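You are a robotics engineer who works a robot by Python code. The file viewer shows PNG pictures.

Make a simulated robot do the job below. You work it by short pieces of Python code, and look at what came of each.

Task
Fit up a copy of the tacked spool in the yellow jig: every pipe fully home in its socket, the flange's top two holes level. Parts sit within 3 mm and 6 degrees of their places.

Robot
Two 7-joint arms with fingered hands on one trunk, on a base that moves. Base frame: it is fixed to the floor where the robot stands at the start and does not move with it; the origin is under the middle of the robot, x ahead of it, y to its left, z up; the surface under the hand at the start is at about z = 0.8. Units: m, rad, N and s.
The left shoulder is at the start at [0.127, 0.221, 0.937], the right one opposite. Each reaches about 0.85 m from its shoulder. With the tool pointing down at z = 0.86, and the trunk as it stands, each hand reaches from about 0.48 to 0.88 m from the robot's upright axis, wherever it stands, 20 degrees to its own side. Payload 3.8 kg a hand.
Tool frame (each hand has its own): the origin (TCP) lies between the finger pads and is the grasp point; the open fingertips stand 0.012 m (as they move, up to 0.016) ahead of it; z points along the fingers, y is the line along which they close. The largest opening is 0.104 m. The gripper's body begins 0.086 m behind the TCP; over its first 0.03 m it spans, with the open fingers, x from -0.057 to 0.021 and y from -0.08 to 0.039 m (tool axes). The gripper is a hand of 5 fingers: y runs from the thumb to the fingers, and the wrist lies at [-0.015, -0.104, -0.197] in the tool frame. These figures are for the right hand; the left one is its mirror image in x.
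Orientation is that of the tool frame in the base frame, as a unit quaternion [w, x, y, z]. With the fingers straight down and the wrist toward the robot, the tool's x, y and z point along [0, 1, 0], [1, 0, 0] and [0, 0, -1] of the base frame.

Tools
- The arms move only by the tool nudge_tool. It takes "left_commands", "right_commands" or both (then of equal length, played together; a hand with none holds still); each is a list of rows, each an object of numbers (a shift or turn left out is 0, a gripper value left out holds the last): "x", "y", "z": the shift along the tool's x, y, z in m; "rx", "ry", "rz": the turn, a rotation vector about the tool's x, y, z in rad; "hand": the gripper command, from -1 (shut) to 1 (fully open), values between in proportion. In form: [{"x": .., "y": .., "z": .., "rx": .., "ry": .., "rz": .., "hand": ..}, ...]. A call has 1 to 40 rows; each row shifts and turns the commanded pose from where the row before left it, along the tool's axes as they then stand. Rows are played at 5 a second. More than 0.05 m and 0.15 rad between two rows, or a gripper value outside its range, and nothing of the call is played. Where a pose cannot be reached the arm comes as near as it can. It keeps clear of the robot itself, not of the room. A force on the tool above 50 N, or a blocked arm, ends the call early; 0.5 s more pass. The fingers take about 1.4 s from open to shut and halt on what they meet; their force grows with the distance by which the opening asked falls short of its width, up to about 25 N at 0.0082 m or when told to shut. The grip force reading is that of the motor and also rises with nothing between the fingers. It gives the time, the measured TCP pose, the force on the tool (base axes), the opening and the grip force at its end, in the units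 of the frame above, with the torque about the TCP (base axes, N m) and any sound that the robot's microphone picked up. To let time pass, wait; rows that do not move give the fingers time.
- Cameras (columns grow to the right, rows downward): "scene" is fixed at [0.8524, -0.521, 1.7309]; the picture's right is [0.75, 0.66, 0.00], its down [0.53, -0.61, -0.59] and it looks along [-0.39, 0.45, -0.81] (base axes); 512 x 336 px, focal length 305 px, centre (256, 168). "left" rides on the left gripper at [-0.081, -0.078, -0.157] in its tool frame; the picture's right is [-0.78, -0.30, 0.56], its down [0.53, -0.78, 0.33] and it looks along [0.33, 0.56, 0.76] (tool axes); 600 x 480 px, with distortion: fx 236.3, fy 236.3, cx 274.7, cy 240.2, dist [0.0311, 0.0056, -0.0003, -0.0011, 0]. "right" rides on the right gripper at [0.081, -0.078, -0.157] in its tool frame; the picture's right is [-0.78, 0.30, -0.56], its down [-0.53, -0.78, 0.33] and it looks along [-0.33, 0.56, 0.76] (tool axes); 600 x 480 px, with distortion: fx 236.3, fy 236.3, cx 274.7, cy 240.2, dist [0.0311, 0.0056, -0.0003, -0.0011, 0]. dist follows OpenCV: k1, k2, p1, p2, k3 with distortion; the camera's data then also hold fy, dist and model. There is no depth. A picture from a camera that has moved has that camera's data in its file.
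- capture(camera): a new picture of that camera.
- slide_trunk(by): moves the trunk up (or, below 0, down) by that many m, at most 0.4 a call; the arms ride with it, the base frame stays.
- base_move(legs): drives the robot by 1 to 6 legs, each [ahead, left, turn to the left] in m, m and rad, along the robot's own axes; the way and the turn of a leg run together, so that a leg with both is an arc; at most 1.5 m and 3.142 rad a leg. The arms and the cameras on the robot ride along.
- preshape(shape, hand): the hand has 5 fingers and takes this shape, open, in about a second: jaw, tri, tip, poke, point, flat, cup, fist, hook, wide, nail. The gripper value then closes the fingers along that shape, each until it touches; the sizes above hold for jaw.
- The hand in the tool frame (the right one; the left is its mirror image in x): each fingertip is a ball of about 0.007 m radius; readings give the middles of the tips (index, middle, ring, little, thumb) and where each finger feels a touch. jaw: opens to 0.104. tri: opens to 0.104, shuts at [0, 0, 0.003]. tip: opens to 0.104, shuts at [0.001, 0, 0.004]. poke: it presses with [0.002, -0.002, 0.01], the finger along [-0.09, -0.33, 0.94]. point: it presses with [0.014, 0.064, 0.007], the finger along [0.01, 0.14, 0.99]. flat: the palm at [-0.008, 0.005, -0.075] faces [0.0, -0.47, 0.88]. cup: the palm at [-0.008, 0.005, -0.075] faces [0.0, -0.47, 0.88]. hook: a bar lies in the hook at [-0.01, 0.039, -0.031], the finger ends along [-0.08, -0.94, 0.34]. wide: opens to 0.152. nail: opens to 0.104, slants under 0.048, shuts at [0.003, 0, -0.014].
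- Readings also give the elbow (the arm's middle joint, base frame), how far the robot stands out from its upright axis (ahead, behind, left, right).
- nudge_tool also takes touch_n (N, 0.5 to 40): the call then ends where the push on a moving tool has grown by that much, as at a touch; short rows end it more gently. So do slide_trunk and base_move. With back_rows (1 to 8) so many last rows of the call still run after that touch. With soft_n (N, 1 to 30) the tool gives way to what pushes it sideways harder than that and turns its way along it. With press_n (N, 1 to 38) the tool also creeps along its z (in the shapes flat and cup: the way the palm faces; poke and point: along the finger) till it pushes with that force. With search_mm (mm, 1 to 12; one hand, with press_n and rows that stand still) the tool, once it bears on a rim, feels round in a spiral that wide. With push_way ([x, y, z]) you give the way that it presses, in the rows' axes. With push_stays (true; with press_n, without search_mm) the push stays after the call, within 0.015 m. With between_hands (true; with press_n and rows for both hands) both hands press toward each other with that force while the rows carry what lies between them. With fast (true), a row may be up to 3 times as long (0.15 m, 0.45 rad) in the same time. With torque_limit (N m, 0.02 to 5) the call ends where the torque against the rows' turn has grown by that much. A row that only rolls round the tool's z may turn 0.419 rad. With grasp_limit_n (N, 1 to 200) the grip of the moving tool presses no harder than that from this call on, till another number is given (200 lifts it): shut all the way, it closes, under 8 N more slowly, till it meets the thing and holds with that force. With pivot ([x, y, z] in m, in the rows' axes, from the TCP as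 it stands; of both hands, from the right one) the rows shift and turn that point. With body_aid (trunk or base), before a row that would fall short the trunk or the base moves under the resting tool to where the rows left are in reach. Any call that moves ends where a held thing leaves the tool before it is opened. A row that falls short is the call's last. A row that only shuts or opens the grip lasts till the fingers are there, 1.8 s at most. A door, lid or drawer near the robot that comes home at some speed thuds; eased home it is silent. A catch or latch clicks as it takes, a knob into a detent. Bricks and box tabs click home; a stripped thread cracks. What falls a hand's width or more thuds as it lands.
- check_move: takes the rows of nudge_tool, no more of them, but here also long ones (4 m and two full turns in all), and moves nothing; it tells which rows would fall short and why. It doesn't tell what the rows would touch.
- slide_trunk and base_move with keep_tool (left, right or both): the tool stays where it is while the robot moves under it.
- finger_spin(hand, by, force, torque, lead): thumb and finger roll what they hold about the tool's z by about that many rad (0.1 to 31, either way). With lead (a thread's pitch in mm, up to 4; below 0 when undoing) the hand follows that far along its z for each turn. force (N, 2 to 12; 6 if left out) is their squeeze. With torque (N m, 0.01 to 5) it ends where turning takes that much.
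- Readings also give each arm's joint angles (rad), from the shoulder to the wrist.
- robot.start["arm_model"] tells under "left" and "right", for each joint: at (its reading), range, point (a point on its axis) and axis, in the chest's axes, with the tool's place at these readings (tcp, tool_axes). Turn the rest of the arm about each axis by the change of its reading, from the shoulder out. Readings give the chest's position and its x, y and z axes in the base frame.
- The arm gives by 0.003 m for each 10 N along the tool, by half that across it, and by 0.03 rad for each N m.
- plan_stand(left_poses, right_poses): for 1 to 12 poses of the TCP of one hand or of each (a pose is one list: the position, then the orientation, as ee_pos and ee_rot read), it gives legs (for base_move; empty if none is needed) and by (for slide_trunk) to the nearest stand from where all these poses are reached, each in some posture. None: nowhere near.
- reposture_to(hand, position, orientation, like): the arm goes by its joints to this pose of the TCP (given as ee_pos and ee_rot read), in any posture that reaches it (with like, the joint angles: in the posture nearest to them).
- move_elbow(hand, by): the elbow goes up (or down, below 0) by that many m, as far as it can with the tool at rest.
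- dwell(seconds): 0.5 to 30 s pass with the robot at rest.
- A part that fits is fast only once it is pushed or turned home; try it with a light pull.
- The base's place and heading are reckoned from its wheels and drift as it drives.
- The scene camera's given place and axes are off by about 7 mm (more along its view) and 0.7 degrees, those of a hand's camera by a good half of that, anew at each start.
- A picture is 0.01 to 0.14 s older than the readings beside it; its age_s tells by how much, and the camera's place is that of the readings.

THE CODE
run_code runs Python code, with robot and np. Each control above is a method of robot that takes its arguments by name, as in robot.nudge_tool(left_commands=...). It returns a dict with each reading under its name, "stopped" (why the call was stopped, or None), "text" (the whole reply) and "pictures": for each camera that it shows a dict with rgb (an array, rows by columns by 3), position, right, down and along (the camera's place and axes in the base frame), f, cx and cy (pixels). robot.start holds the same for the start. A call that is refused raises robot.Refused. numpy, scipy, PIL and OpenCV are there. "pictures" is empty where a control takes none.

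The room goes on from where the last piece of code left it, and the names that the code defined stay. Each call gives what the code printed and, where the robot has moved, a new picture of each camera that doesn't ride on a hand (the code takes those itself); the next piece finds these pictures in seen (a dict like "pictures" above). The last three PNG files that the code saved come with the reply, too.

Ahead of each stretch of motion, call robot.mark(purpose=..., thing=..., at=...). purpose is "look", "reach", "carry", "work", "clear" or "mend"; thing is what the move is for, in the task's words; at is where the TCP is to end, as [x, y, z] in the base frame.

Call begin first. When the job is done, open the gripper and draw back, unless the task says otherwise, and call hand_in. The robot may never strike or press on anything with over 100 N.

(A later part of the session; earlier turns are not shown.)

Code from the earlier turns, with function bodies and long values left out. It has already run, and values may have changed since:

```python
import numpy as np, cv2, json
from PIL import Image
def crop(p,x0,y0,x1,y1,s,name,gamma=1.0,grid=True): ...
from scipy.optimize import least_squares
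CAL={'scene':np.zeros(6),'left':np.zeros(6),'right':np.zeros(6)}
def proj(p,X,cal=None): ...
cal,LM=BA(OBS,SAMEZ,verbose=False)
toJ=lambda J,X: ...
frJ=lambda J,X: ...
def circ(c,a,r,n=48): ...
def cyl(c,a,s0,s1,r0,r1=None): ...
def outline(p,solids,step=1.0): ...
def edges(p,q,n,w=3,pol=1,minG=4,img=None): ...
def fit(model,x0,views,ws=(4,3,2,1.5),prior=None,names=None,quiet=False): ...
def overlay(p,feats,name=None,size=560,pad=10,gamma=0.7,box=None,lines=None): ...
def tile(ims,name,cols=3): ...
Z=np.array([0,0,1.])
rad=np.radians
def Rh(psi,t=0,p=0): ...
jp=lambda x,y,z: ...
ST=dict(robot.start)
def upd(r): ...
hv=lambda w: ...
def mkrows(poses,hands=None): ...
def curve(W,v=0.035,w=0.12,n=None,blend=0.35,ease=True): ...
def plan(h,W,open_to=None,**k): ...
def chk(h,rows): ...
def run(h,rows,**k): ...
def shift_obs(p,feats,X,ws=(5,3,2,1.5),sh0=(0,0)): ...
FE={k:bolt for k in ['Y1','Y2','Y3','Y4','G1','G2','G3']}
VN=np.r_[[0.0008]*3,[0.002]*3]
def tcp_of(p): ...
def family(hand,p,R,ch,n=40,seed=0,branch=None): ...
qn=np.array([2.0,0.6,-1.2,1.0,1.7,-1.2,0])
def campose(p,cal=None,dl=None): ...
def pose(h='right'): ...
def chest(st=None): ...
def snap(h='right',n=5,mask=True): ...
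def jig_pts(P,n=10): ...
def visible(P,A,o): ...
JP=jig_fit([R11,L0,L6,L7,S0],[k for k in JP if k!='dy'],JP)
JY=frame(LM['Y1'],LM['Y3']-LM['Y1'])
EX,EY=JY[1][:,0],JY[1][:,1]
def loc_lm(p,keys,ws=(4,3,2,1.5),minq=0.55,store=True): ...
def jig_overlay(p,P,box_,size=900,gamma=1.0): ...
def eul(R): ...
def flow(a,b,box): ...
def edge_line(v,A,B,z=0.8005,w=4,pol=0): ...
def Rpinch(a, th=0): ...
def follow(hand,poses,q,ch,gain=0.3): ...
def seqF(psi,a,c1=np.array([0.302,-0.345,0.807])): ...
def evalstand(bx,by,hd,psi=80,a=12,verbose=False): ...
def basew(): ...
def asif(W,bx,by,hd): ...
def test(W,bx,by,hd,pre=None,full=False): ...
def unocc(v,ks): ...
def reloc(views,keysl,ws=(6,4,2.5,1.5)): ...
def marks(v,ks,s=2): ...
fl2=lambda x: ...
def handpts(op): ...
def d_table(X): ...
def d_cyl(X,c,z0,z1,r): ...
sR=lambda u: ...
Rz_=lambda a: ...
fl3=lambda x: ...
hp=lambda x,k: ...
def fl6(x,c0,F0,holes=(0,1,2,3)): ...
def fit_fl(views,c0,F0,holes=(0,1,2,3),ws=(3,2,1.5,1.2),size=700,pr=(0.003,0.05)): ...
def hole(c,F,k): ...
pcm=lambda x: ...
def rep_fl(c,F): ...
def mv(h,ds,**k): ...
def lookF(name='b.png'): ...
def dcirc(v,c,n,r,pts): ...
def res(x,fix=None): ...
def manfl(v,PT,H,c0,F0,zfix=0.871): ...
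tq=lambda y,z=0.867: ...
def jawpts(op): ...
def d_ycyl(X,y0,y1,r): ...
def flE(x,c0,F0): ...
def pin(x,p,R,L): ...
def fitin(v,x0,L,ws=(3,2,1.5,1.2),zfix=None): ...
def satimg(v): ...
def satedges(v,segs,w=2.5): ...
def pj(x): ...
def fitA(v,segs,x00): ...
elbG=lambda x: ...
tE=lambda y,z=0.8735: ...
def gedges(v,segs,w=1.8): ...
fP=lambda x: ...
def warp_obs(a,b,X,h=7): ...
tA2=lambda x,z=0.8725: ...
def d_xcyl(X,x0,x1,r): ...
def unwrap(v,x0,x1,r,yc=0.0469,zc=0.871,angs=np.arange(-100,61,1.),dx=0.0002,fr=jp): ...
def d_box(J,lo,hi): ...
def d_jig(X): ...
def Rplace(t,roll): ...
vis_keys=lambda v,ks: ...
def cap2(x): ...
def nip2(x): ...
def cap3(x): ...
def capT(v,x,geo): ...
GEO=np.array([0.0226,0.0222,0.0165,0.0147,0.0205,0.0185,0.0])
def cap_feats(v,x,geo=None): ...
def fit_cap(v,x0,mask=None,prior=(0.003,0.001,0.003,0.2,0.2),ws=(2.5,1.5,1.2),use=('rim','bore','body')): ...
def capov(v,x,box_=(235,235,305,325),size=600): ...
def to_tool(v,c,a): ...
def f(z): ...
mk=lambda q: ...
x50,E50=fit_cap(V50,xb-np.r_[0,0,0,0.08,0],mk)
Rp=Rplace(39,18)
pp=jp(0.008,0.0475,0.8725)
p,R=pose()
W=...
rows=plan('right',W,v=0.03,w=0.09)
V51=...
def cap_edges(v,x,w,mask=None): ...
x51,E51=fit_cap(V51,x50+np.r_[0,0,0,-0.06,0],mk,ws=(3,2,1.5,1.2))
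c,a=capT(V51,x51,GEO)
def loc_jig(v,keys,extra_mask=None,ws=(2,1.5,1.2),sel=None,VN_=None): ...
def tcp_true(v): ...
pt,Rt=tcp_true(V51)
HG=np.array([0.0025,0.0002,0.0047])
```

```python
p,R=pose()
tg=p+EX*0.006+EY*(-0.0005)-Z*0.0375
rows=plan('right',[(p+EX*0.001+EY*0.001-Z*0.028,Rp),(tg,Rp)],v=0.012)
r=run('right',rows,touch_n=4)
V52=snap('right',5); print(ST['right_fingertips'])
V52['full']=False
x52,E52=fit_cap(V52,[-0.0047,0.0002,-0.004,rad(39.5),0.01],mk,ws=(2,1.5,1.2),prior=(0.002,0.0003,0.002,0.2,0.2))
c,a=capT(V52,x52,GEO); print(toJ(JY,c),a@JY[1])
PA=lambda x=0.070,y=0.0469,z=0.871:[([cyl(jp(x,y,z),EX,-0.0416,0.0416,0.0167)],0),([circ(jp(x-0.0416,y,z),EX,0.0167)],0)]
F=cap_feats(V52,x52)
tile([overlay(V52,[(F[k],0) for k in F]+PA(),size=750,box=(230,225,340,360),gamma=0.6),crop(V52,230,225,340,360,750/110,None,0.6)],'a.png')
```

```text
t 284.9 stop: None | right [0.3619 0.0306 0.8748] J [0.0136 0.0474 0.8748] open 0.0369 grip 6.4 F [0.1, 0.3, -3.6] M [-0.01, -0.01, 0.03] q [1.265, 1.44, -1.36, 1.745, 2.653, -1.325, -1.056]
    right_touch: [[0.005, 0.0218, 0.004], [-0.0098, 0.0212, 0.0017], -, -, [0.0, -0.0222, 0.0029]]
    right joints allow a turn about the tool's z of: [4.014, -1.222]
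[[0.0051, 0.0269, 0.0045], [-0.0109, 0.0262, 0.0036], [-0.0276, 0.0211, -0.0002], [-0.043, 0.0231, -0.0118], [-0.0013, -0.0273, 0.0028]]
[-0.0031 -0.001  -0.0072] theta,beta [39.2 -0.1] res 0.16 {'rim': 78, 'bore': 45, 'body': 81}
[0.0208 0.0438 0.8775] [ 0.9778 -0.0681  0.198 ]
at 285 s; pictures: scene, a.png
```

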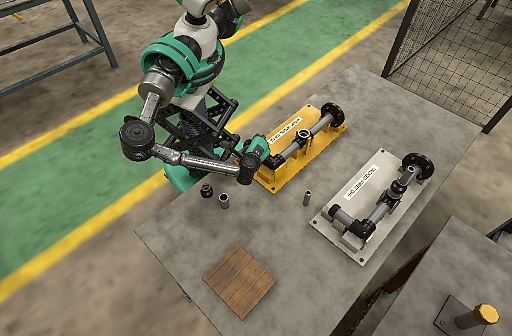

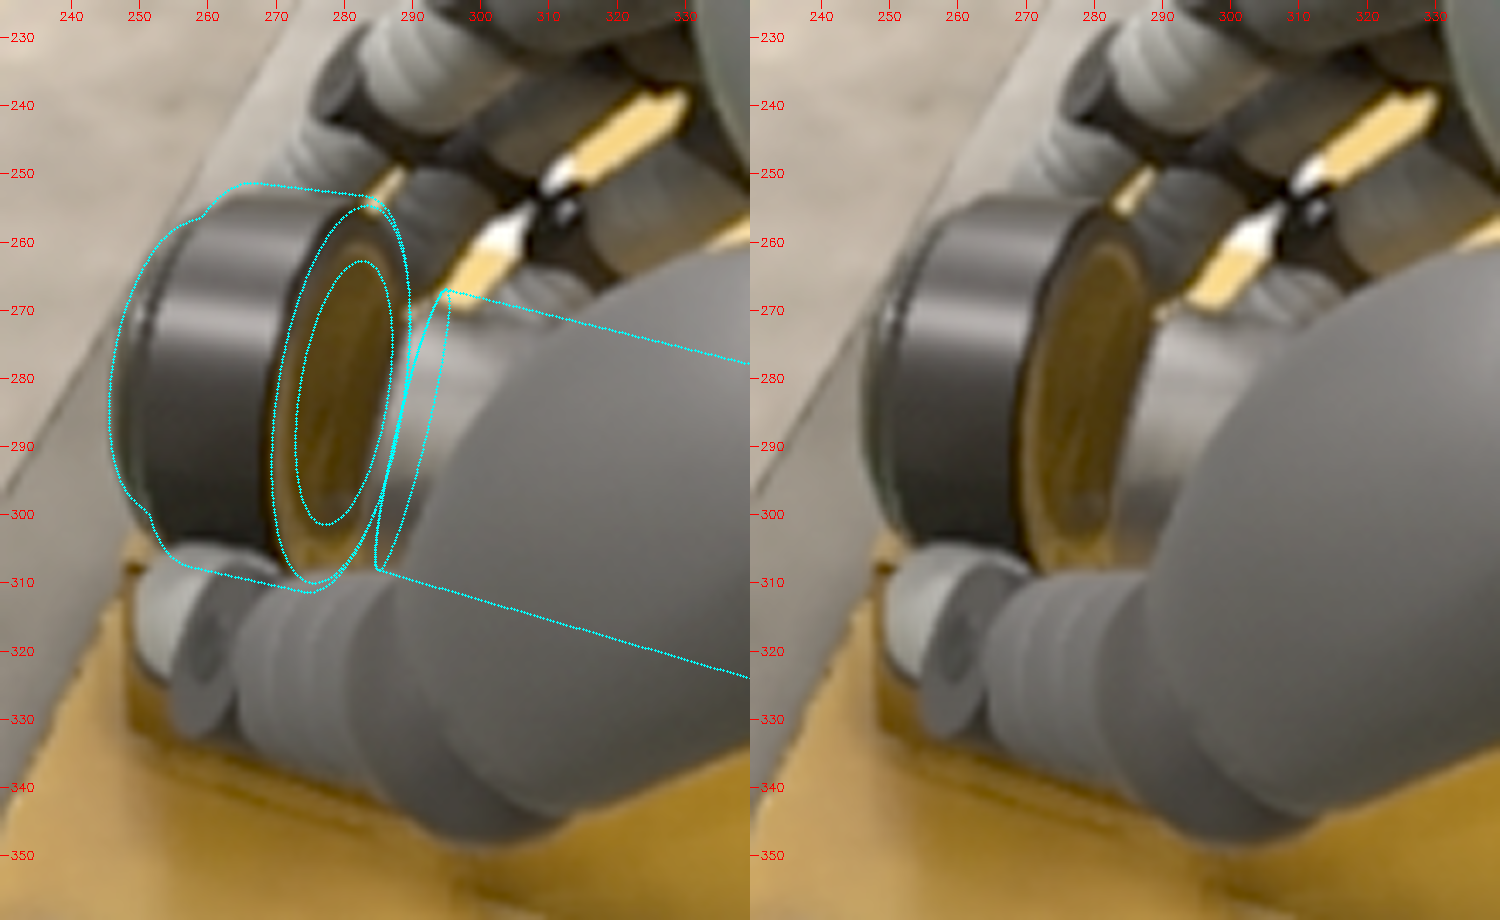

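```python
r=mv('right',[(0,0,-2),(0,0,-4),(0,0,-4),(0,0,-4),(0,0,-4),(0,0,-4)])
V53=snap('right',5); print(ST['right_fingertips'])
tile([crop(V52,230,225,340,360,750/110,None,0.6),crop(V53,230,225,340,360,750/110,None,0.6)],'a.png')
print(flow(V52,V53,(246,255,275,300)))
```

```text
t 286.6 stop: None | right [0.3624 0.0296 0.8715] J [0.0141 0.0464 0.8715] open 0.0381 grip 7.3 F [0.1, -0.4, 2.4] M [0.02, 0.0, 0.0] q [1.258, 1.438, -1.361, 1.742, 2.651, -1.323, -1.063]
    left_mean force: [-0.09, 0.11, 0.24]
    right_mean force: [-0.64, 0.21, 1.4]
    right_touch: [[0.0062, 0.023, 0.0036], [-0.009, 0.021, 0.0027], -, -, [0.0009, -0.0205, 0.003]]
    right joints allow a turn about the tool's z of: [4.014, -1.222]
[[0.0066, 0.0286, 0.004], [-0.0109, 0.0262, 0.0036], [-0.0276, 0.0211, -0.0002], [-0.043, 0.0231, -0.0118], [0.001, -0.0262, 0.0034]]
[-1.1645 -1.9631]
at 287 s; pictures: scene, a.png
```

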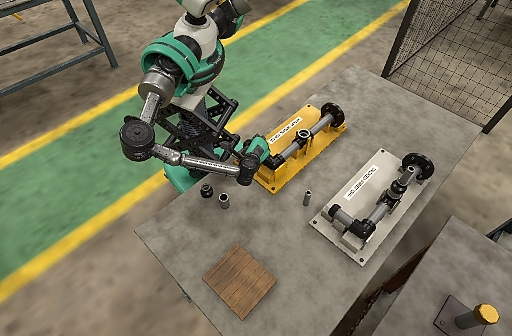

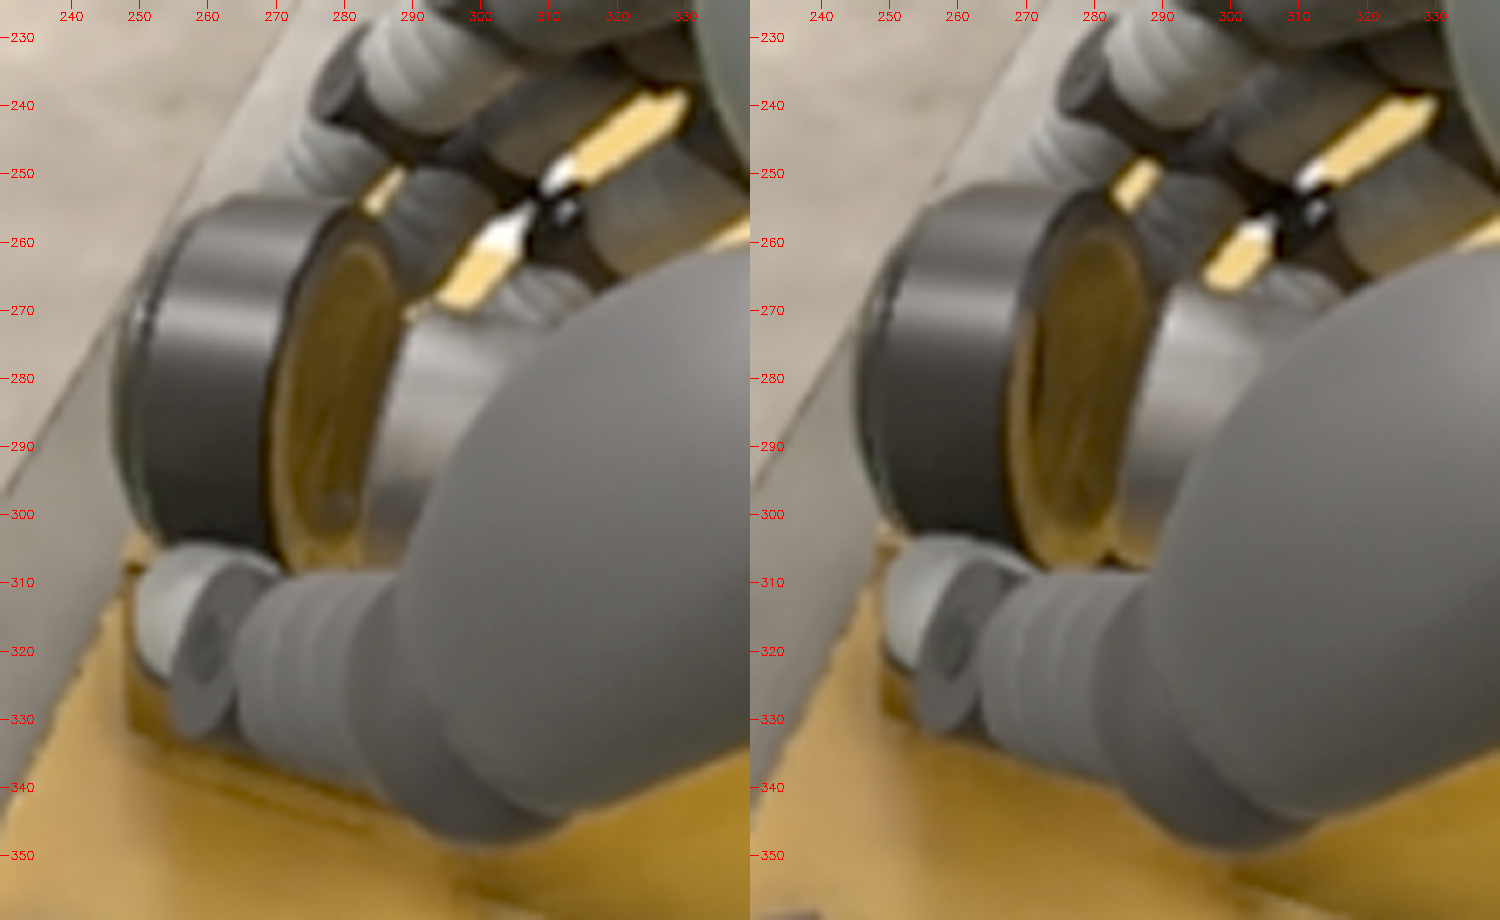

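```python
V53=snap('right',12)
b=crop(V53,255,245,315,315,14,None,0.6)
g=cv2.cvtColor(b,cv2.COLOR_RGB2LAB); g[...,0]=cv2.createCLAHE(3,(3,3)).apply(g[...,0]); b2=cv2.cvtColor(g,cv2.COLOR_LAB2RGB)
Image.fromarray(b2).save('a.png')
```

```text
at 287 s; pictures: a.png
```

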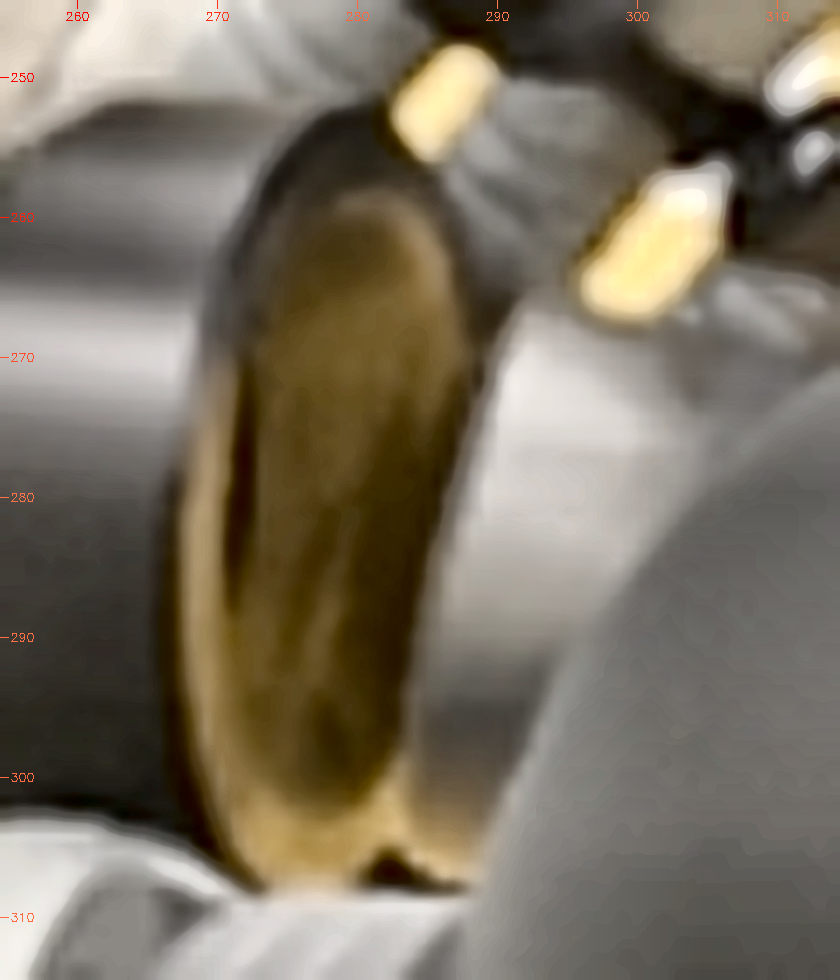

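```python
p,R=pose()
robot.mark(purpose='work',thing='cap, pushed onto pipe A',at=list(map(float,p+EX*0.021)))
r=mv('right',[(2,-0.3,0.8),(4,-0.5,1),(6,-0.5,1),(8,-0.5,1),(9.5,-0.5,1),(11,-0.5,1),(11,-0.5,1),(11,-0.5,1),(11,-0.5,1)],touch_n=5)
V54=snap('right',8); print(ST['right_fingertips'])
tile([crop(V53,230,225,340,360,750/110,None,0.6),crop(V54,230,225,340,360,750/110,None,0.6)],'a.png')
```

```text
t 288.9 stop: None | right [0.3731 0.0301 0.8712] J [0.0248 0.0477 0.8712] open 0.0386 grip 8.7 F [-0.6, -0.6, -1.1] M [0.03, -0.02, 0.0] q [1.264, 1.408, -1.353, 1.693, 2.648, -1.347, -1.059]
    left_mean force: [-0.24, -0.24, -0.01]
    right_mean force: [-0.34, 0.07, -0.84]
    right_touch: [[0.0063, 0.0221, 0.0048], [-0.0094, 0.0216, 0.0022], -, -, [-0.0005, -0.0219, 0.0028]]
    right joints allow a turn about the tool's z of: [4.189, -1.047]
[[0.0059, 0.0263, 0.0043], [-0.0104, 0.0255, 0.0035], [-0.0276, 0.0211, -0.0002], [-0.043, 0.0231, -0.0118], [0.0001, -0.0281, 0.003]]
at 289 s; pictures: scene, a.png
```

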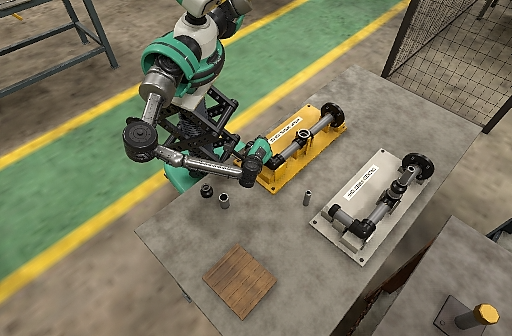

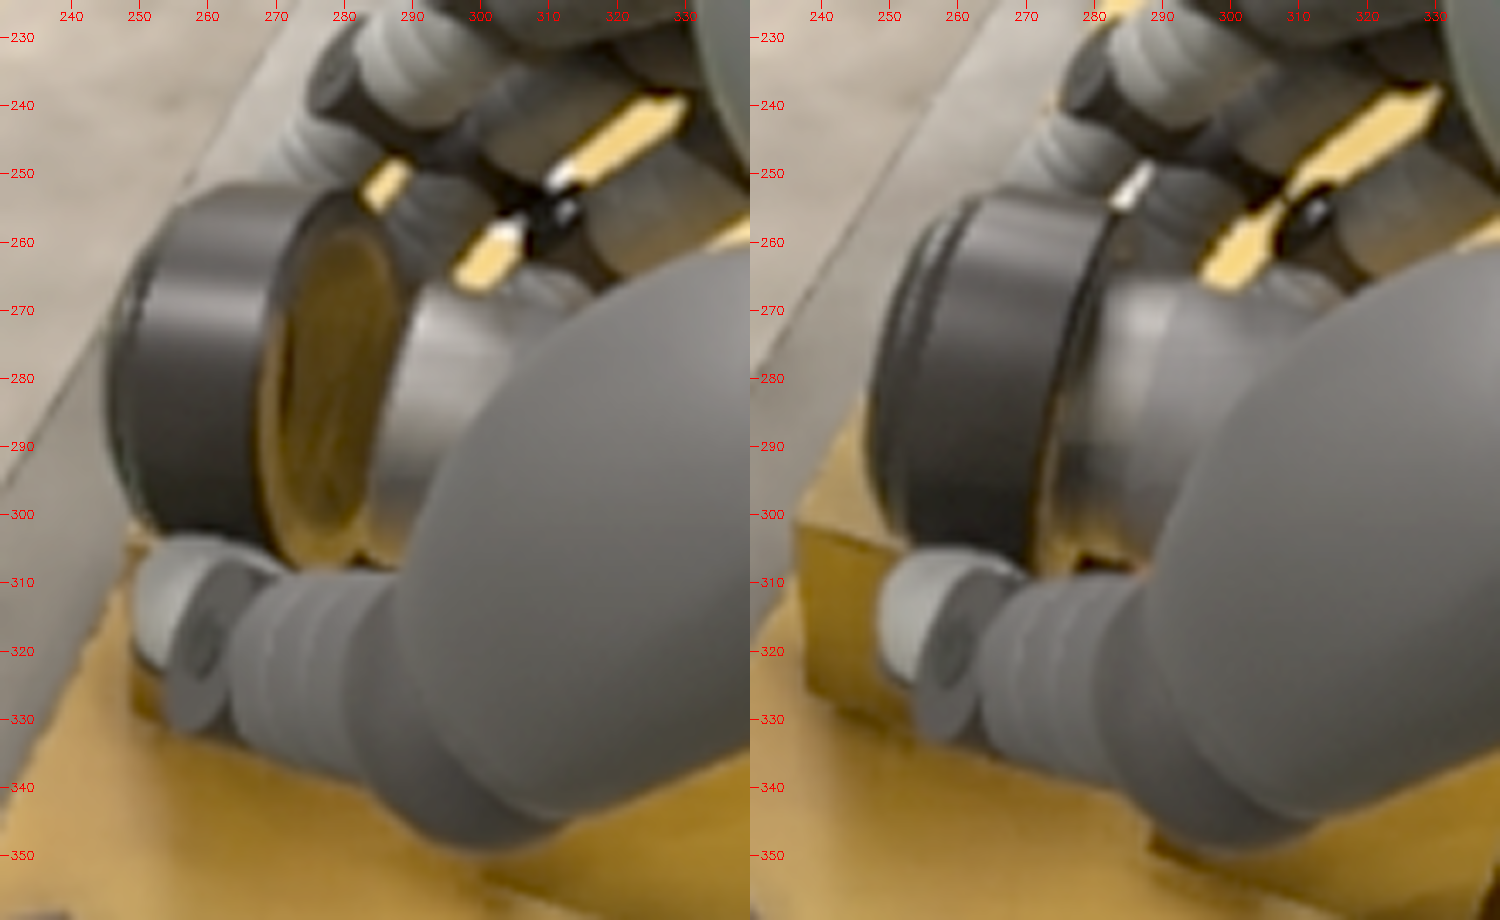

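```python
r=mv('right',[(2,0,0.3),(4,0,0.5),(6,0,0.5),(8,0,0.5),(10,0,0.5),(12,0,0.5),(12,0,0.5),(12,0,0.5),(12,0,0.5)],touch_n=5)
V55=snap('right',8); print(ST['right_fingertips'])
tile([crop(V54,230,225,340,360,750/110,None,0.6),crop(V55,230,225,340,360,750/110,None,0.6)],'a.png')
```

```text
t 291.2 stop: None | right [0.3841 0.0287 0.8709] J [0.0358 0.047  0.8709] open 0.0377 grip 7.4 F [-3.3, 0.4, -1.9] M [-0.02, 0.02, -0.02] q [1.267, 1.375, -1.344, 1.639, 2.642, -1.374, -1.058]
    left_mean force: [0.0, -0.13, 0.05]
    right_mean force: [-3.61, 0.41, -1.5]
    right_touch: [[0.0055, 0.0217, 0.0031], [-0.0082, 0.0212, 0.0032], -, -, [0.0012, -0.0216, 0.0028]]
    right joints allow a turn about the tool's z of: [4.014, -1.047]
[[0.0059, 0.0263, 0.0043], [-0.0113, 0.0254, 0.0043], [-0.0276, 0.0211, -0.0002], [-0.043, 0.0231, -0.0118], [0.0012, -0.0284, 0.0024]]
at 291 s; pictures: scene, a.png
```

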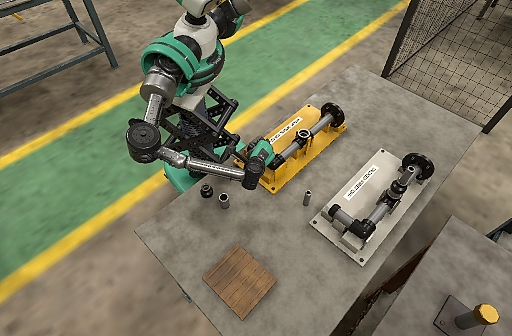

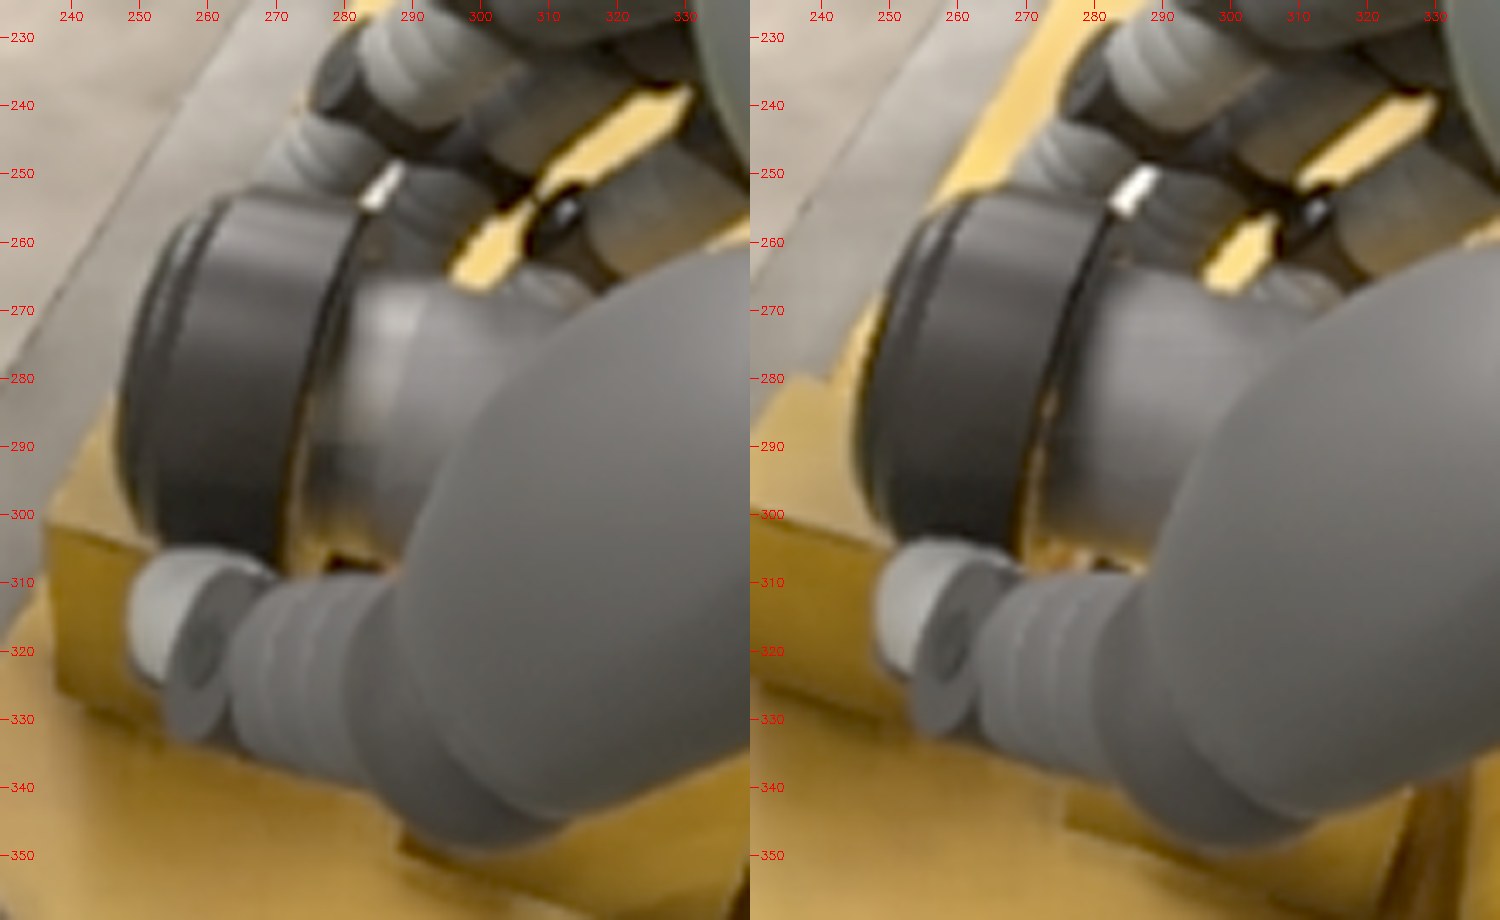

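```python
r=mv('right',[(1,0,0),(2,0,0),(2,0,0),(2,0,0),(2,0,0)],touch_n=5)
V56=snap('right',8); print(ST['right_fingertips'])
print('cap',flow(V55,V56,(246,255,278,300)),'bolt',proj(V55,LM['Y1']),flow(V55,V56,tuple(int(a) for a in np.r_[proj(V55,LM['Y1'])-12,proj(V55,LM['Y1'])+12])),'Vblock',flow(V55,V56,(268,338,286,356)))
tile([crop(V55,230,225,340,360,750/110,None,0.6),crop(V56,230,225,340,360,750/110,None,0.6)],'a.png')
```

```text
t 292.7 stop: None | right [0.386  0.0296 0.8719] J [0.0377 0.0481 0.8719] open 0.0383 grip 6.4 F [-3.2, 0.3, -1.1] M [0.01, 0.02, -0.05] q [1.269, 1.37, -1.342, 1.63, 2.641, -1.377, -1.056]
    left_mean force: [0.06, -0.27, 0.02]
    right_mean force: [-2.85, -0.26, -0.94]
    right_touch: [[0.0045, 0.022, 0.0042], [-0.0065, 0.0209, 0.0041], -, -, [-0.0001, -0.022, 0.0029]]
    right joints allow a turn about the tool's z of: [4.014, -1.047]
[[0.0046, 0.0265, 0.0046], [-0.0106, 0.0251, 0.0035], [-0.0276, 0.0211, -0.0002], [-0.043, 0.0231, -0.0118], [-0.0001, -0.0276, 0.0029]]
cap [-2.9525 -0.1262] bolt [209.3325 359.3005] [-2.554  -0.4498] Vblock [-0.185  0.031]
at 293 s; pictures: scene, a.png
```

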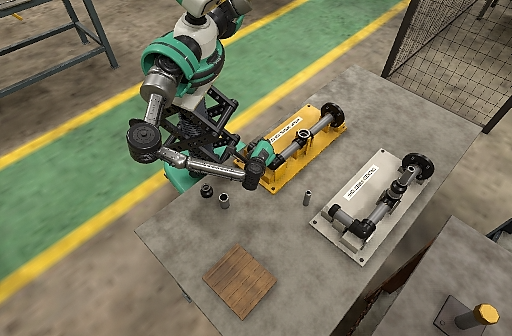

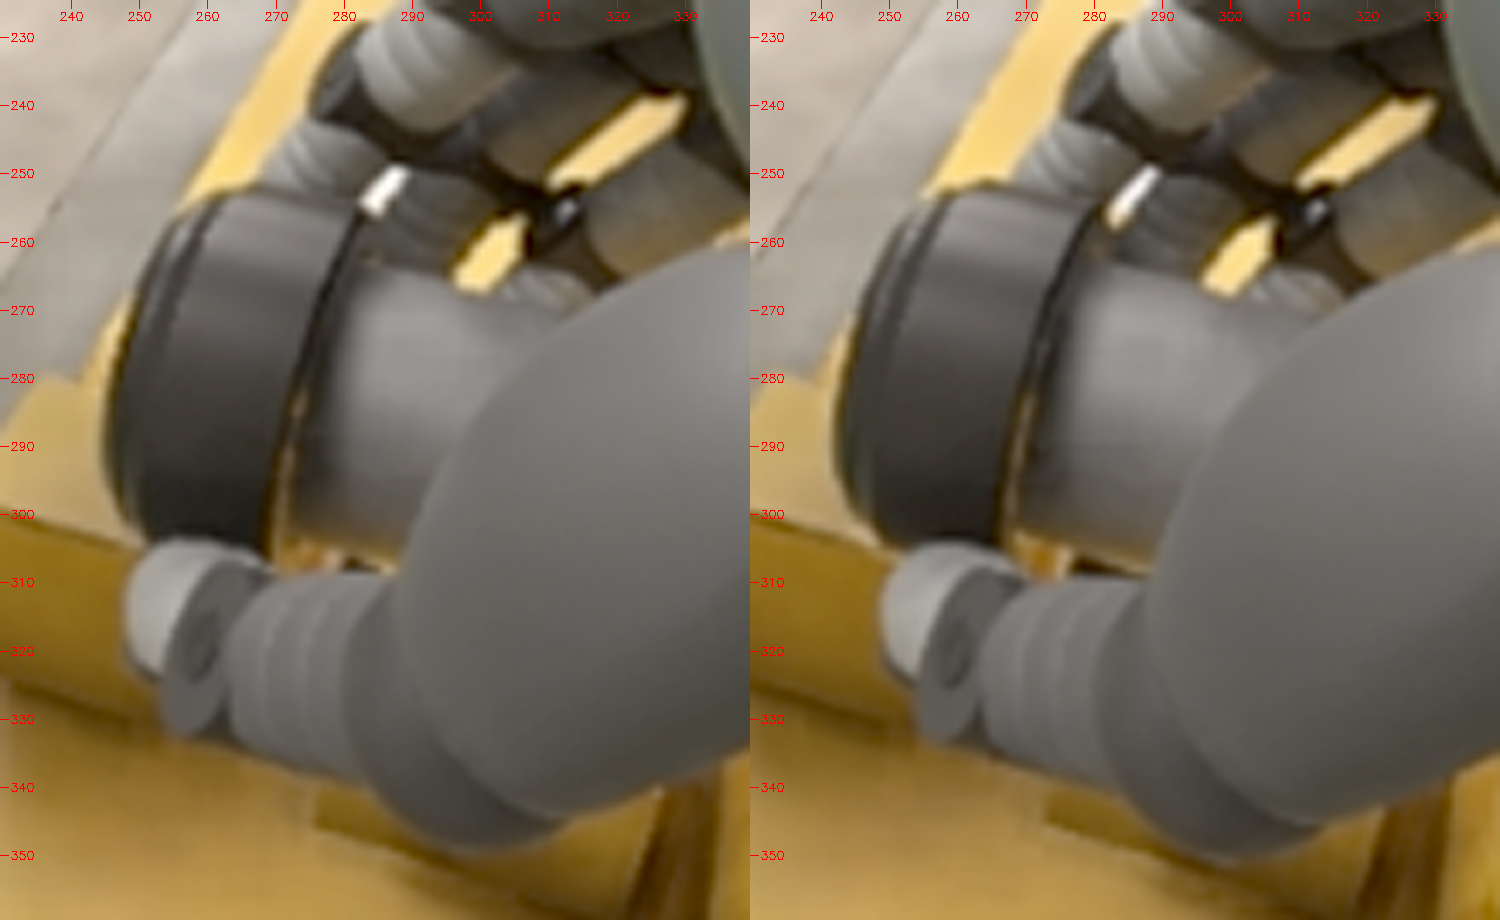

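```python
ch=chest(); teeW=jp(0.1365,0.211,0)
print(teeW)
for nm_,P in (('nip',[0.438,-0.184,0.847]),('red',[0.353,-0.19,0.83]),('thin',[0.648,0.005,0.865]),('tee',teeW+Z*0.945),('teeTop',teeW+Z*1.05)):
    for psi in (20,40,60,80,100):
        F=[f for f in family('right',np.array(P),Rh(psi,0,0),ch,10,branch=qn) if f[2][2]>0.95]
        print(nm_,psi,(round(F[0][0],2),np.round(F[0][1],2),np.round(F[0][2],2)) if F else None)
```

```text
[0.4956 0.1856 0.    ]
nip 20 (np.float64(0.34), array([ 0.91,  2.17, -1.2 ,  2.18,  1.67, -0.37,  0.12]), array([ 0.07, -0.32,  1.21]))
nip 40 (np.float64(0.47), array([ 1.7 ,  2.06, -1.69,  2.04,  1.83, -0.8 , -0.51]), array([ 0.05, -0.34,  1.1 ]))
nip 60 (np.float64(0.59), array([ 1.77,  1.97, -1.73,  1.89,  2.05, -1.  , -0.97]), array([ 0.08, -0.34,  1.09]))
nip 80 (np.float64(0.7), array([ 1.94,  1.87, -1.85,  1.74,  2.12, -1.25, -1.3 ]), array([ 0.11, -0.34,  1.08]))
nip 100 (np.float64(0.58), array([ 1.86,  1.73, -1.8 ,  1.61,  2.2 , -1.43, -1.62]), array([ 0.15, -0.33,  1.09]))
red 20 (np.float64(0.12), array([ 1.  ,  2.39, -1.46,  2.39,  1.63, -0.23,  0.02]), array([ 0.01, -0.3 ,  1.24]))
red 40 (np.float64(0.24), array([ 1.21,  2.33, -1.54,  2.26,  2.18, -0.49, -0.84]), array([ 0.  , -0.32,  1.19]))
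red 60 (np.float64(0.33), array([ 1.21,  2.23, -1.51,  2.13,  2.39, -0.73, -1.29]), array([ 0.03, -0.32,  1.18]))
red 80 (np.float64(0.41), array([ 1.91,  2.16, -1.86,  2.  ,  2.06, -1.24, -1.33]), array([ 0.03, -0.34,  1.07]))
red 100 (np.float64(0.54), array([ 1.89,  2.02, -1.85,  1.9 ,  2.12, -1.42, -1.61]), array([ 0.06, -0.34,  1.08]))
thin 20 (np.float64(1.0), array([ 1.59,  1.15, -1.43,  1.52,  1.23, -0.94,  0.45]), array([ 0.29, -0.24,  1.08]))
thin 40 (np.float64(0.99), array([ 1.3 ,  1.09, -1.02,  1.39,  1.43, -1.01, -0.14]), array([ 0.29, -0.23,  1.04]))
thin 60 (np.float64(0.89), array([ 1.7 ,  1.07, -1.57,  1.19,  1.97, -0.97, -0.71]), array([ 0.3 , -0.22,  1.09]))
thin 80 (np.float64(0.7), array([ 1.69,  0.92, -1.56,  0.91,  2.16, -1.22, -1.19]), array([ 0.33, -0.18,  1.08]))
thin 100 (np.float64(0.38), array([ 1.72,  0.65, -1.65,  0.42,  2.3 , -1.54, -1.66]), array([ 0.35, -0.1 ,  1.08]))
tee 20 (np.float64(0.51), array([ 1.61,  0.91, -1.26,  2.  ,  1.  , -1.45,  1.05]), array([ 0.33, -0.18,  1.08]))
tee 40 (np.float64(0.55), array([ 1.26,  0.86, -0.84,  1.97,  1.03, -1.44,  0.54]), array([ 0.31, -0.18,  1.01]))
tee 60 (np.float64(0.64), array([ 1.92,  1.03, -1.62,  1.87,  1.56, -0.98,  0.18]), array([ 0.31, -0.21,  1.12]))
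tee 80 (np.float64(0.78), array([ 1.95,  0.99, -1.68,  1.73,  1.9 , -0.99, -0.37]), array([ 0.31, -0.2 ,  1.13]))
tee 100 (np.float64(0.81), array([ 1.82,  0.9 , -1.51,  1.56,  2.05, -1.2 , -0.81]), array([ 0.33, -0.17,  1.11]))
teeTop 20 (np.float64(0.62), array([ 2.24,  0.88, -1.68,  1.89,  1.38, -1.37,  1.04]), array([ 0.31, -0.18,  1.19]))
teeTop 40 (np.float64(0.65), array([ 2.19,  0.95, -1.64,  1.86,  1.53, -1.22,  0.61]), array([ 0.31, -0.19,  1.18]))
teeTop 60 (np.float64(0.74), array([ 2.07,  0.97, -1.51,  1.77,  1.71, -1.19,  0.15]), array([ 0.31, -0.19,  1.16]))
teeTop 80 (np.float64(0.81), array([ 2.16,  0.93, -1.66,  1.63,  2.03, -1.17, -0.35]), array([ 0.31, -0.19,  1.17]))
teeTop 100 (np.float64(0.66), array([ 2.06,  0.84, -1.55,  1.45,  2.18, -1.35, -0.76]), array([ 0.33, -0.16,  1.16]))
at 293 s; pictures: none, as the robot has not moved
```

```python
p,R=pose(); p1=p+Z*0.085-EX*0.005-EY*0.01
robot.mark(purpose='clear',thing='cap',at=list(map(float,p1)))
rows=mkrows([(p,R),(p,R)],[hv(0.062)])+mkrows(curve([(p,R),(p+Z*0.035-EY*0.001,R),(p1,Rh(92,24,-12))],v=0.02,w=0.09))
r=run('right',rows)
V57=snap('right',6)
Image.fromarray(cv2.resize(V57['rgb'],None,fx=1.8,fy=1.8,interpolation=cv2.INTER_CUBIC)).save('a.png')
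```

```text
t 295.8 stop: None | right [0.3801 0.0194 0.9555] J [0.0324 0.0375 0.9555] open 0.0621 grip 0.1 F [-1.0, 0.8, -0.1] M [0.01, -0.03, 0.02] q [1.414, 1.55, -1.185, 1.894, 2.471, -1.34, -0.824]
    right joints allow a turn about the tool's z of: [3.84, -1.222]
at 296 s; pictures: scene, a.png
```

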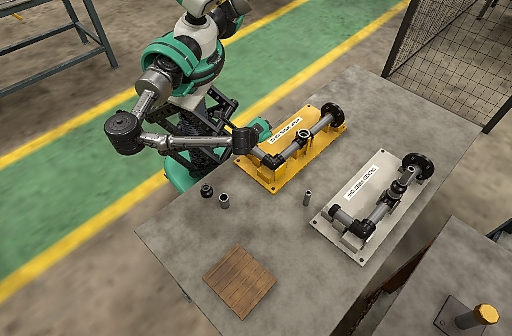

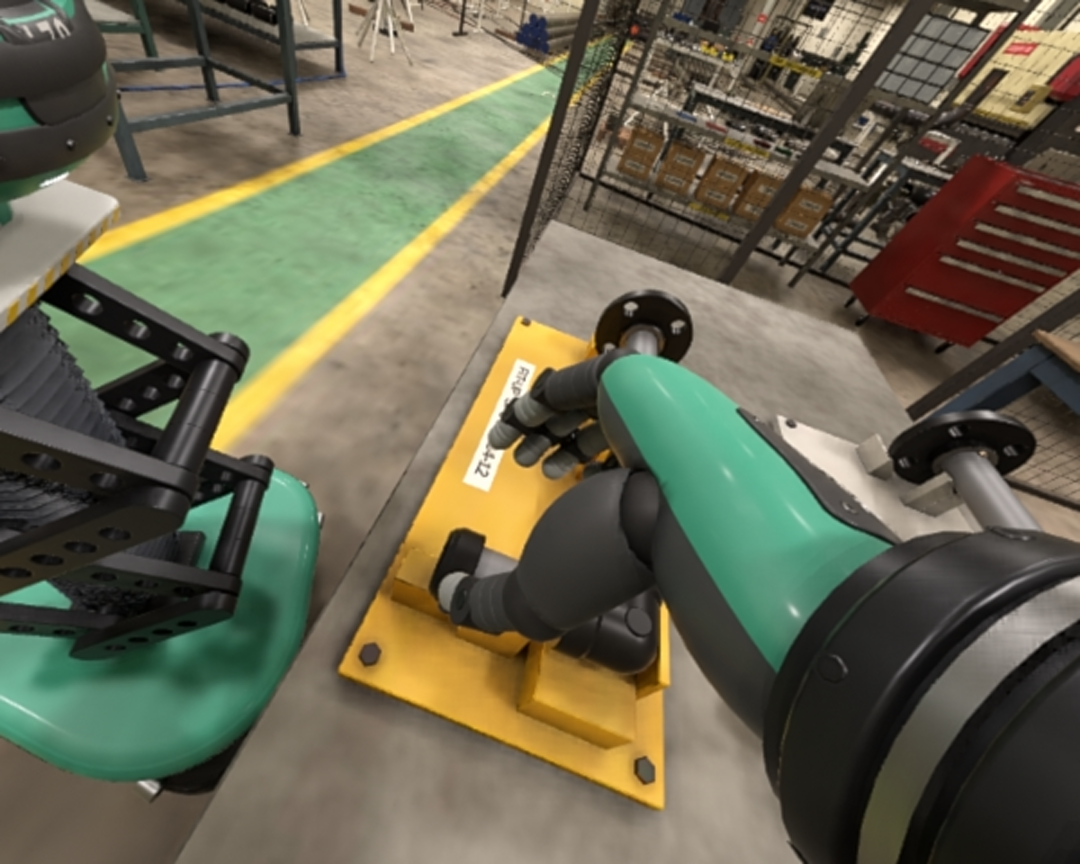

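```python
r=upd(robot.preshape(shape='tri',hand='right'))
Rn=Rh(80,0,0); pn=np.array([0.438,-0.184,0.847])
robot.mark(purpose='reach',thing='short nipple',at=list(map(float,pn)))
rows=plan('right',[(pn+np.array([-0.005,0.03,0.085]),Rh(81,3,-1)),(pn+Z*0.04,Rn)],open_to=0.048,v=0.04,w=0.12)
c=chk('right',rows)
if 'every row' in c['text']:
    r=run('right',rows)
    V58=snap('right',5); print(ST['right_fingertips'])
    Image.fromarray(cv2.resize(V58['rgb'],None,fx=1.8,fy=1.8,interpolation=cv2.INTER_CUBIC)).save('a.png')
```

```text
CHECK 8 every row is in reach
right fingertips at the last pose, as now bent (base frame): [[0.441, -0.127, 0.886], [0.458, -0.129, 0.885], [0.463, -0.197, 0.944], [0.474, -0.201, 0.949], [0.429, -0.244, 0.887]]
t 299.0 stop: None | right [ 0.439  -0.186   0.8884] J [ 0.1049 -0.1635  0.8884] open 0.0458 grip 0.0 F [0.0, -0.4, -0.5] M [-0.03, 0.04, -0.04] q [1.407, 1.876, -1.335, 1.742, 2.286, -1.237, -1.328]
    right joints allow a turn about the tool's z of: [2.967, -1.222]
[[0.0089, 0.0312, 0.0036], [-0.0082, 0.0308, 0.0048], [-0.0248, -0.007, -0.0564], [-0.0368, -0.0083, -0.0623], [-0.0005, -0.0323, 0.003]]
at 299 s; pictures: scene, a.png
```

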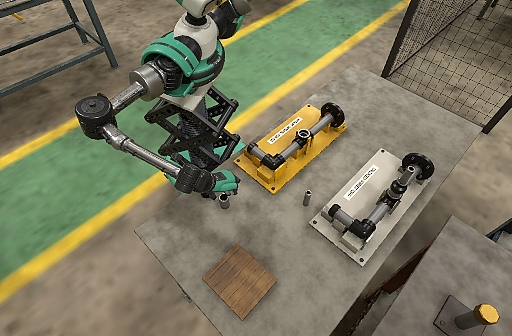

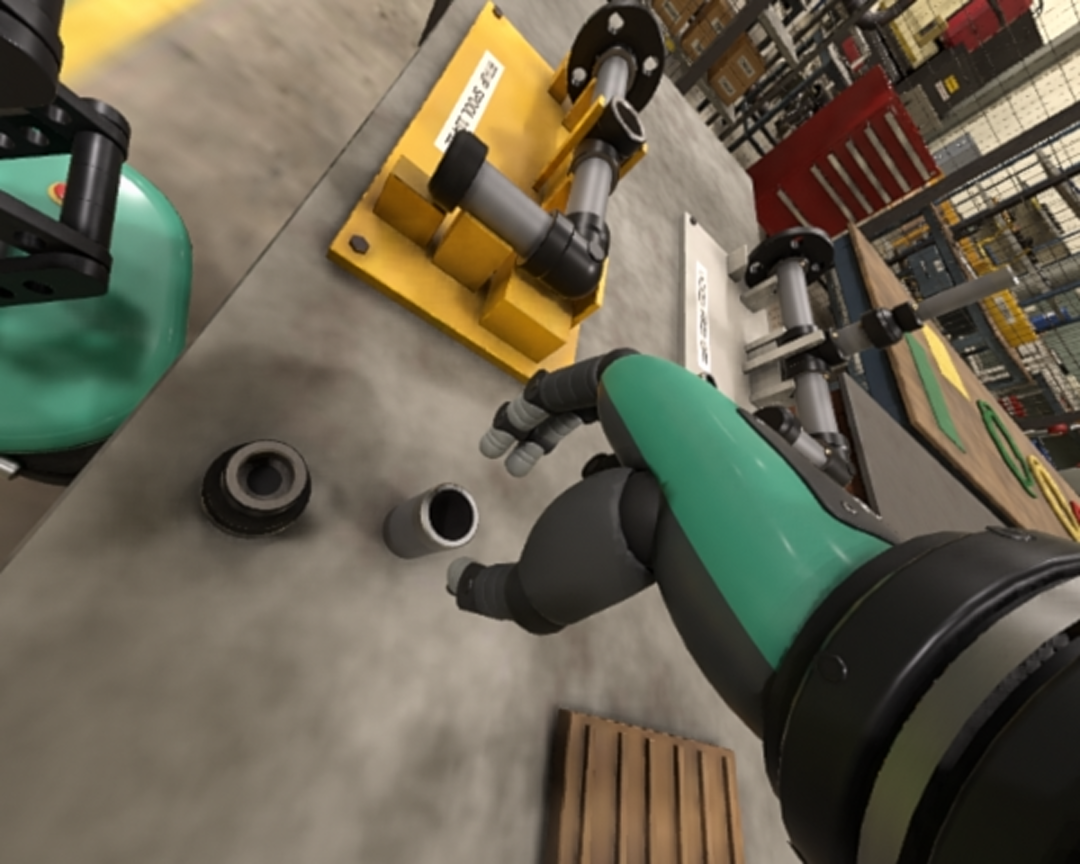

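```python
V58['dl']=np.zeros(6)
def nip3(x):
    c=np.array([x[0],x[1],0]); return [([cyl(c,Z,x[2]-0.0544,x[2]-0.0006,0.0167)],0),([circ(c+Z*x[2],Z,x[3])],1)]
xn_=fit(nip3,[0.438,-0.184,0.855,0.0132],[V58],ws=(3,2,1.5),prior=[0.003,0.003,0.0004,0.002])
def red2(x):
    c=np.array([x[0],x[1],0]); return [([cyl(c,Z,0.8005,x[3],x[4]),cyl(c,Z,0.8005,x[2],x[5])],0),([circ(c+Z*x[2],Z,x[5]-0.0005)],-1),([circ(c+Z*x[2],Z,x[6])],1)]
xr_=fit(red2,[0.3528,-0.19,0.8363,0.816,0.0225,0.0157,0.011],[V58],ws=(3,2,1.5),prior=[0.003,0.003,0.001,0.003,0.0005,0.001,0.002])
tile([overlay(V58,nip3(xn_),size=500,pad=10),overlay(V58,red2(xr_),size=500,pad=10),crop(V58,455,135,575,215,500/120,None,0.7)],'a.png')
crop(V58,225,0,375,175,6,'b.png',0.7);
```

```text
[ 0.4385 -0.1833  0.8519  0.0132] med res 0.14 231
[ 0.3532 -0.19    0.8384  0.8164  0.0225  0.0159  0.0114] med res 0.2 399
at 299 s; pictures: a.png, b.png
```

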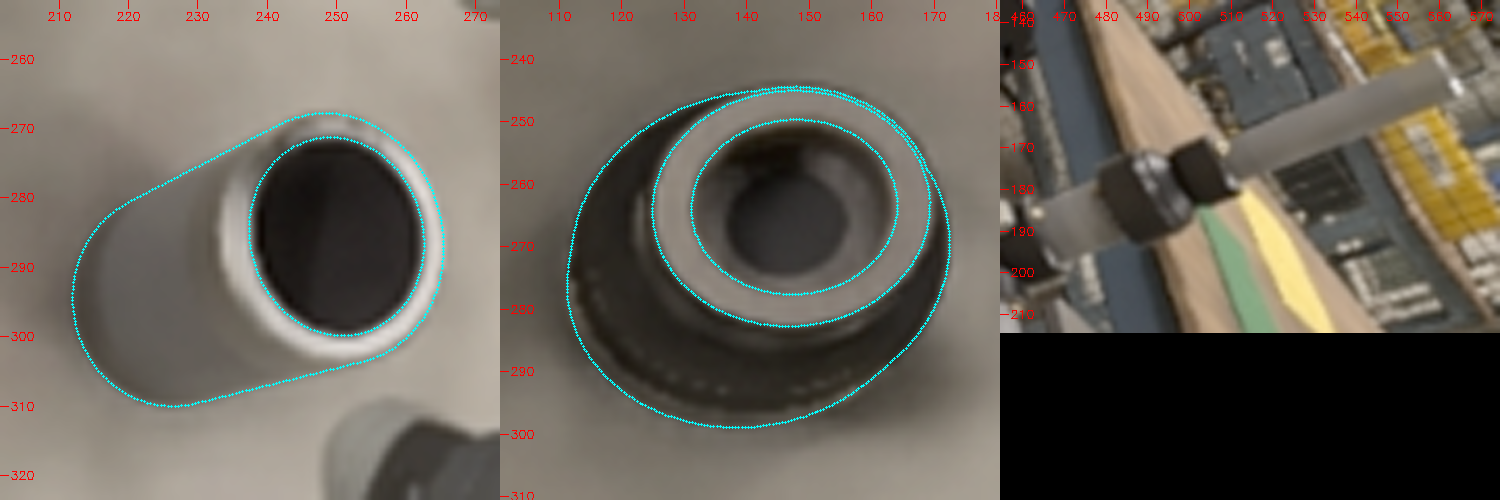

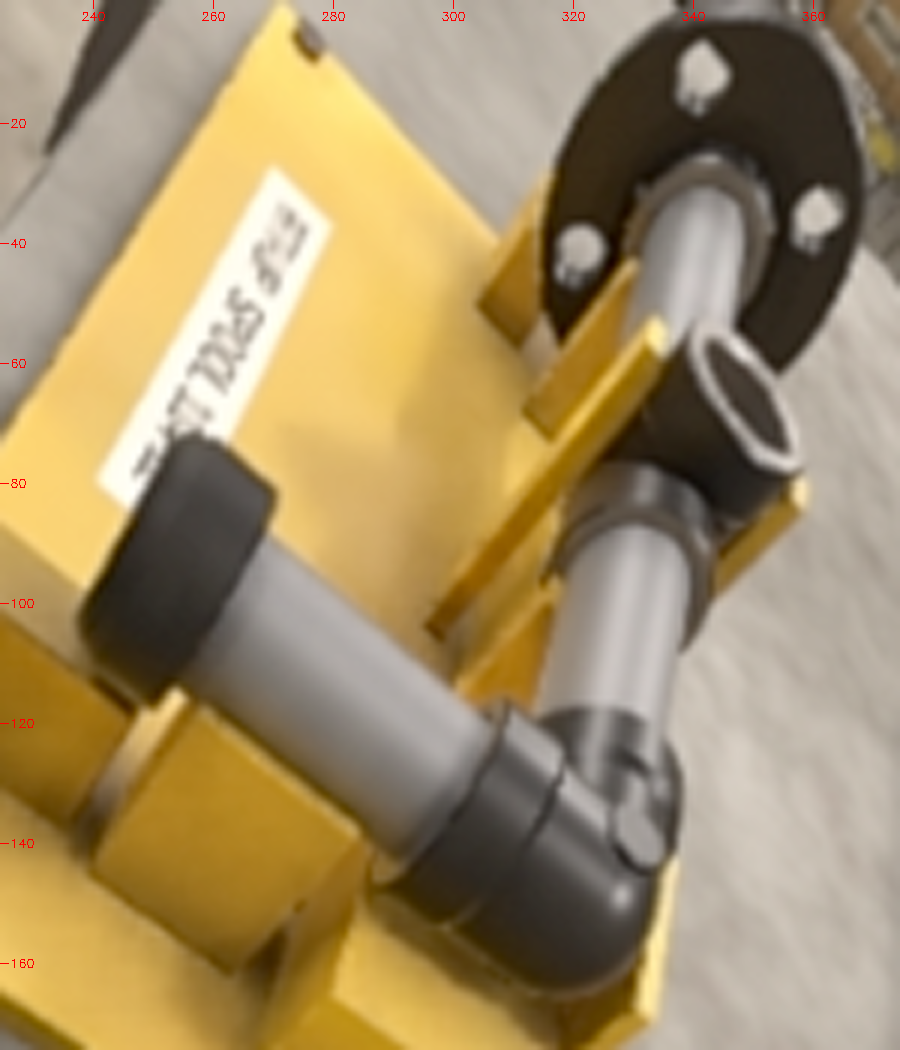

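```python
pn=np.array([0.4375,-0.1840,0.8475])
rows=plan('right',[(pn+Z*0.022,Rn),(pn,Rn)],v=0.015)
r=run('right',rows,touch_n=5)
p,R=pose()
if r['stopped'] is None and np.linalg.norm(p-pn)<0.003:
    r=run('right',[{'hand':hv(0.0245)},{},{}])
V59=snap('right',5); print(ST['right_fingertips'])
crop(V59,205,215,345,355,6,'a.png',0.7);
```

```text
t 301.1 stop: None | right [ 0.4391 -0.1822  0.8484] J [ 0.1048 -0.1597  0.8484] open 0.0458 grip 0.1 F [-0.8, 0.6, -0.2] M [-0.03, 0.0, 0.0] q [1.37, 1.848, -1.412, 1.733, 2.295, -1.14, -1.388]
    right joints allow a turn about the tool's z of: [0.873, -2.094]
t 302.8 stop: None | right [ 0.439  -0.182   0.8488] J [ 0.1047 -0.1595  0.8488] open 0.0266 grip 4.8 F [0.1, -0.3, 1.0] M [0.02, -0.02, 0.01] q [1.372, 1.848, -1.412, 1.735, 2.295, -1.14, -1.388]
    left_mean force: [0.02, 0.27, 0.15]
    right_mean force: [0.02, -0.05, 0.02]
    right_touch: [[0.0082, 0.016, 0.0045], [-0.0057, 0.0128, 0.0038], -, -, [0.0022, -0.017, 0.0032]]
    right joints allow a turn about the tool's z of: [0.873, -2.094]
[[0.0088, 0.0212, 0.0039], [-0.0086, 0.0167, 0.0026], [-0.0247, -0.0059, -0.0645], [-0.0364, -0.0075, -0.069], [0.0007, -0.0221, 0.0028]]
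at 303 s; pictures: scene, a.png
```

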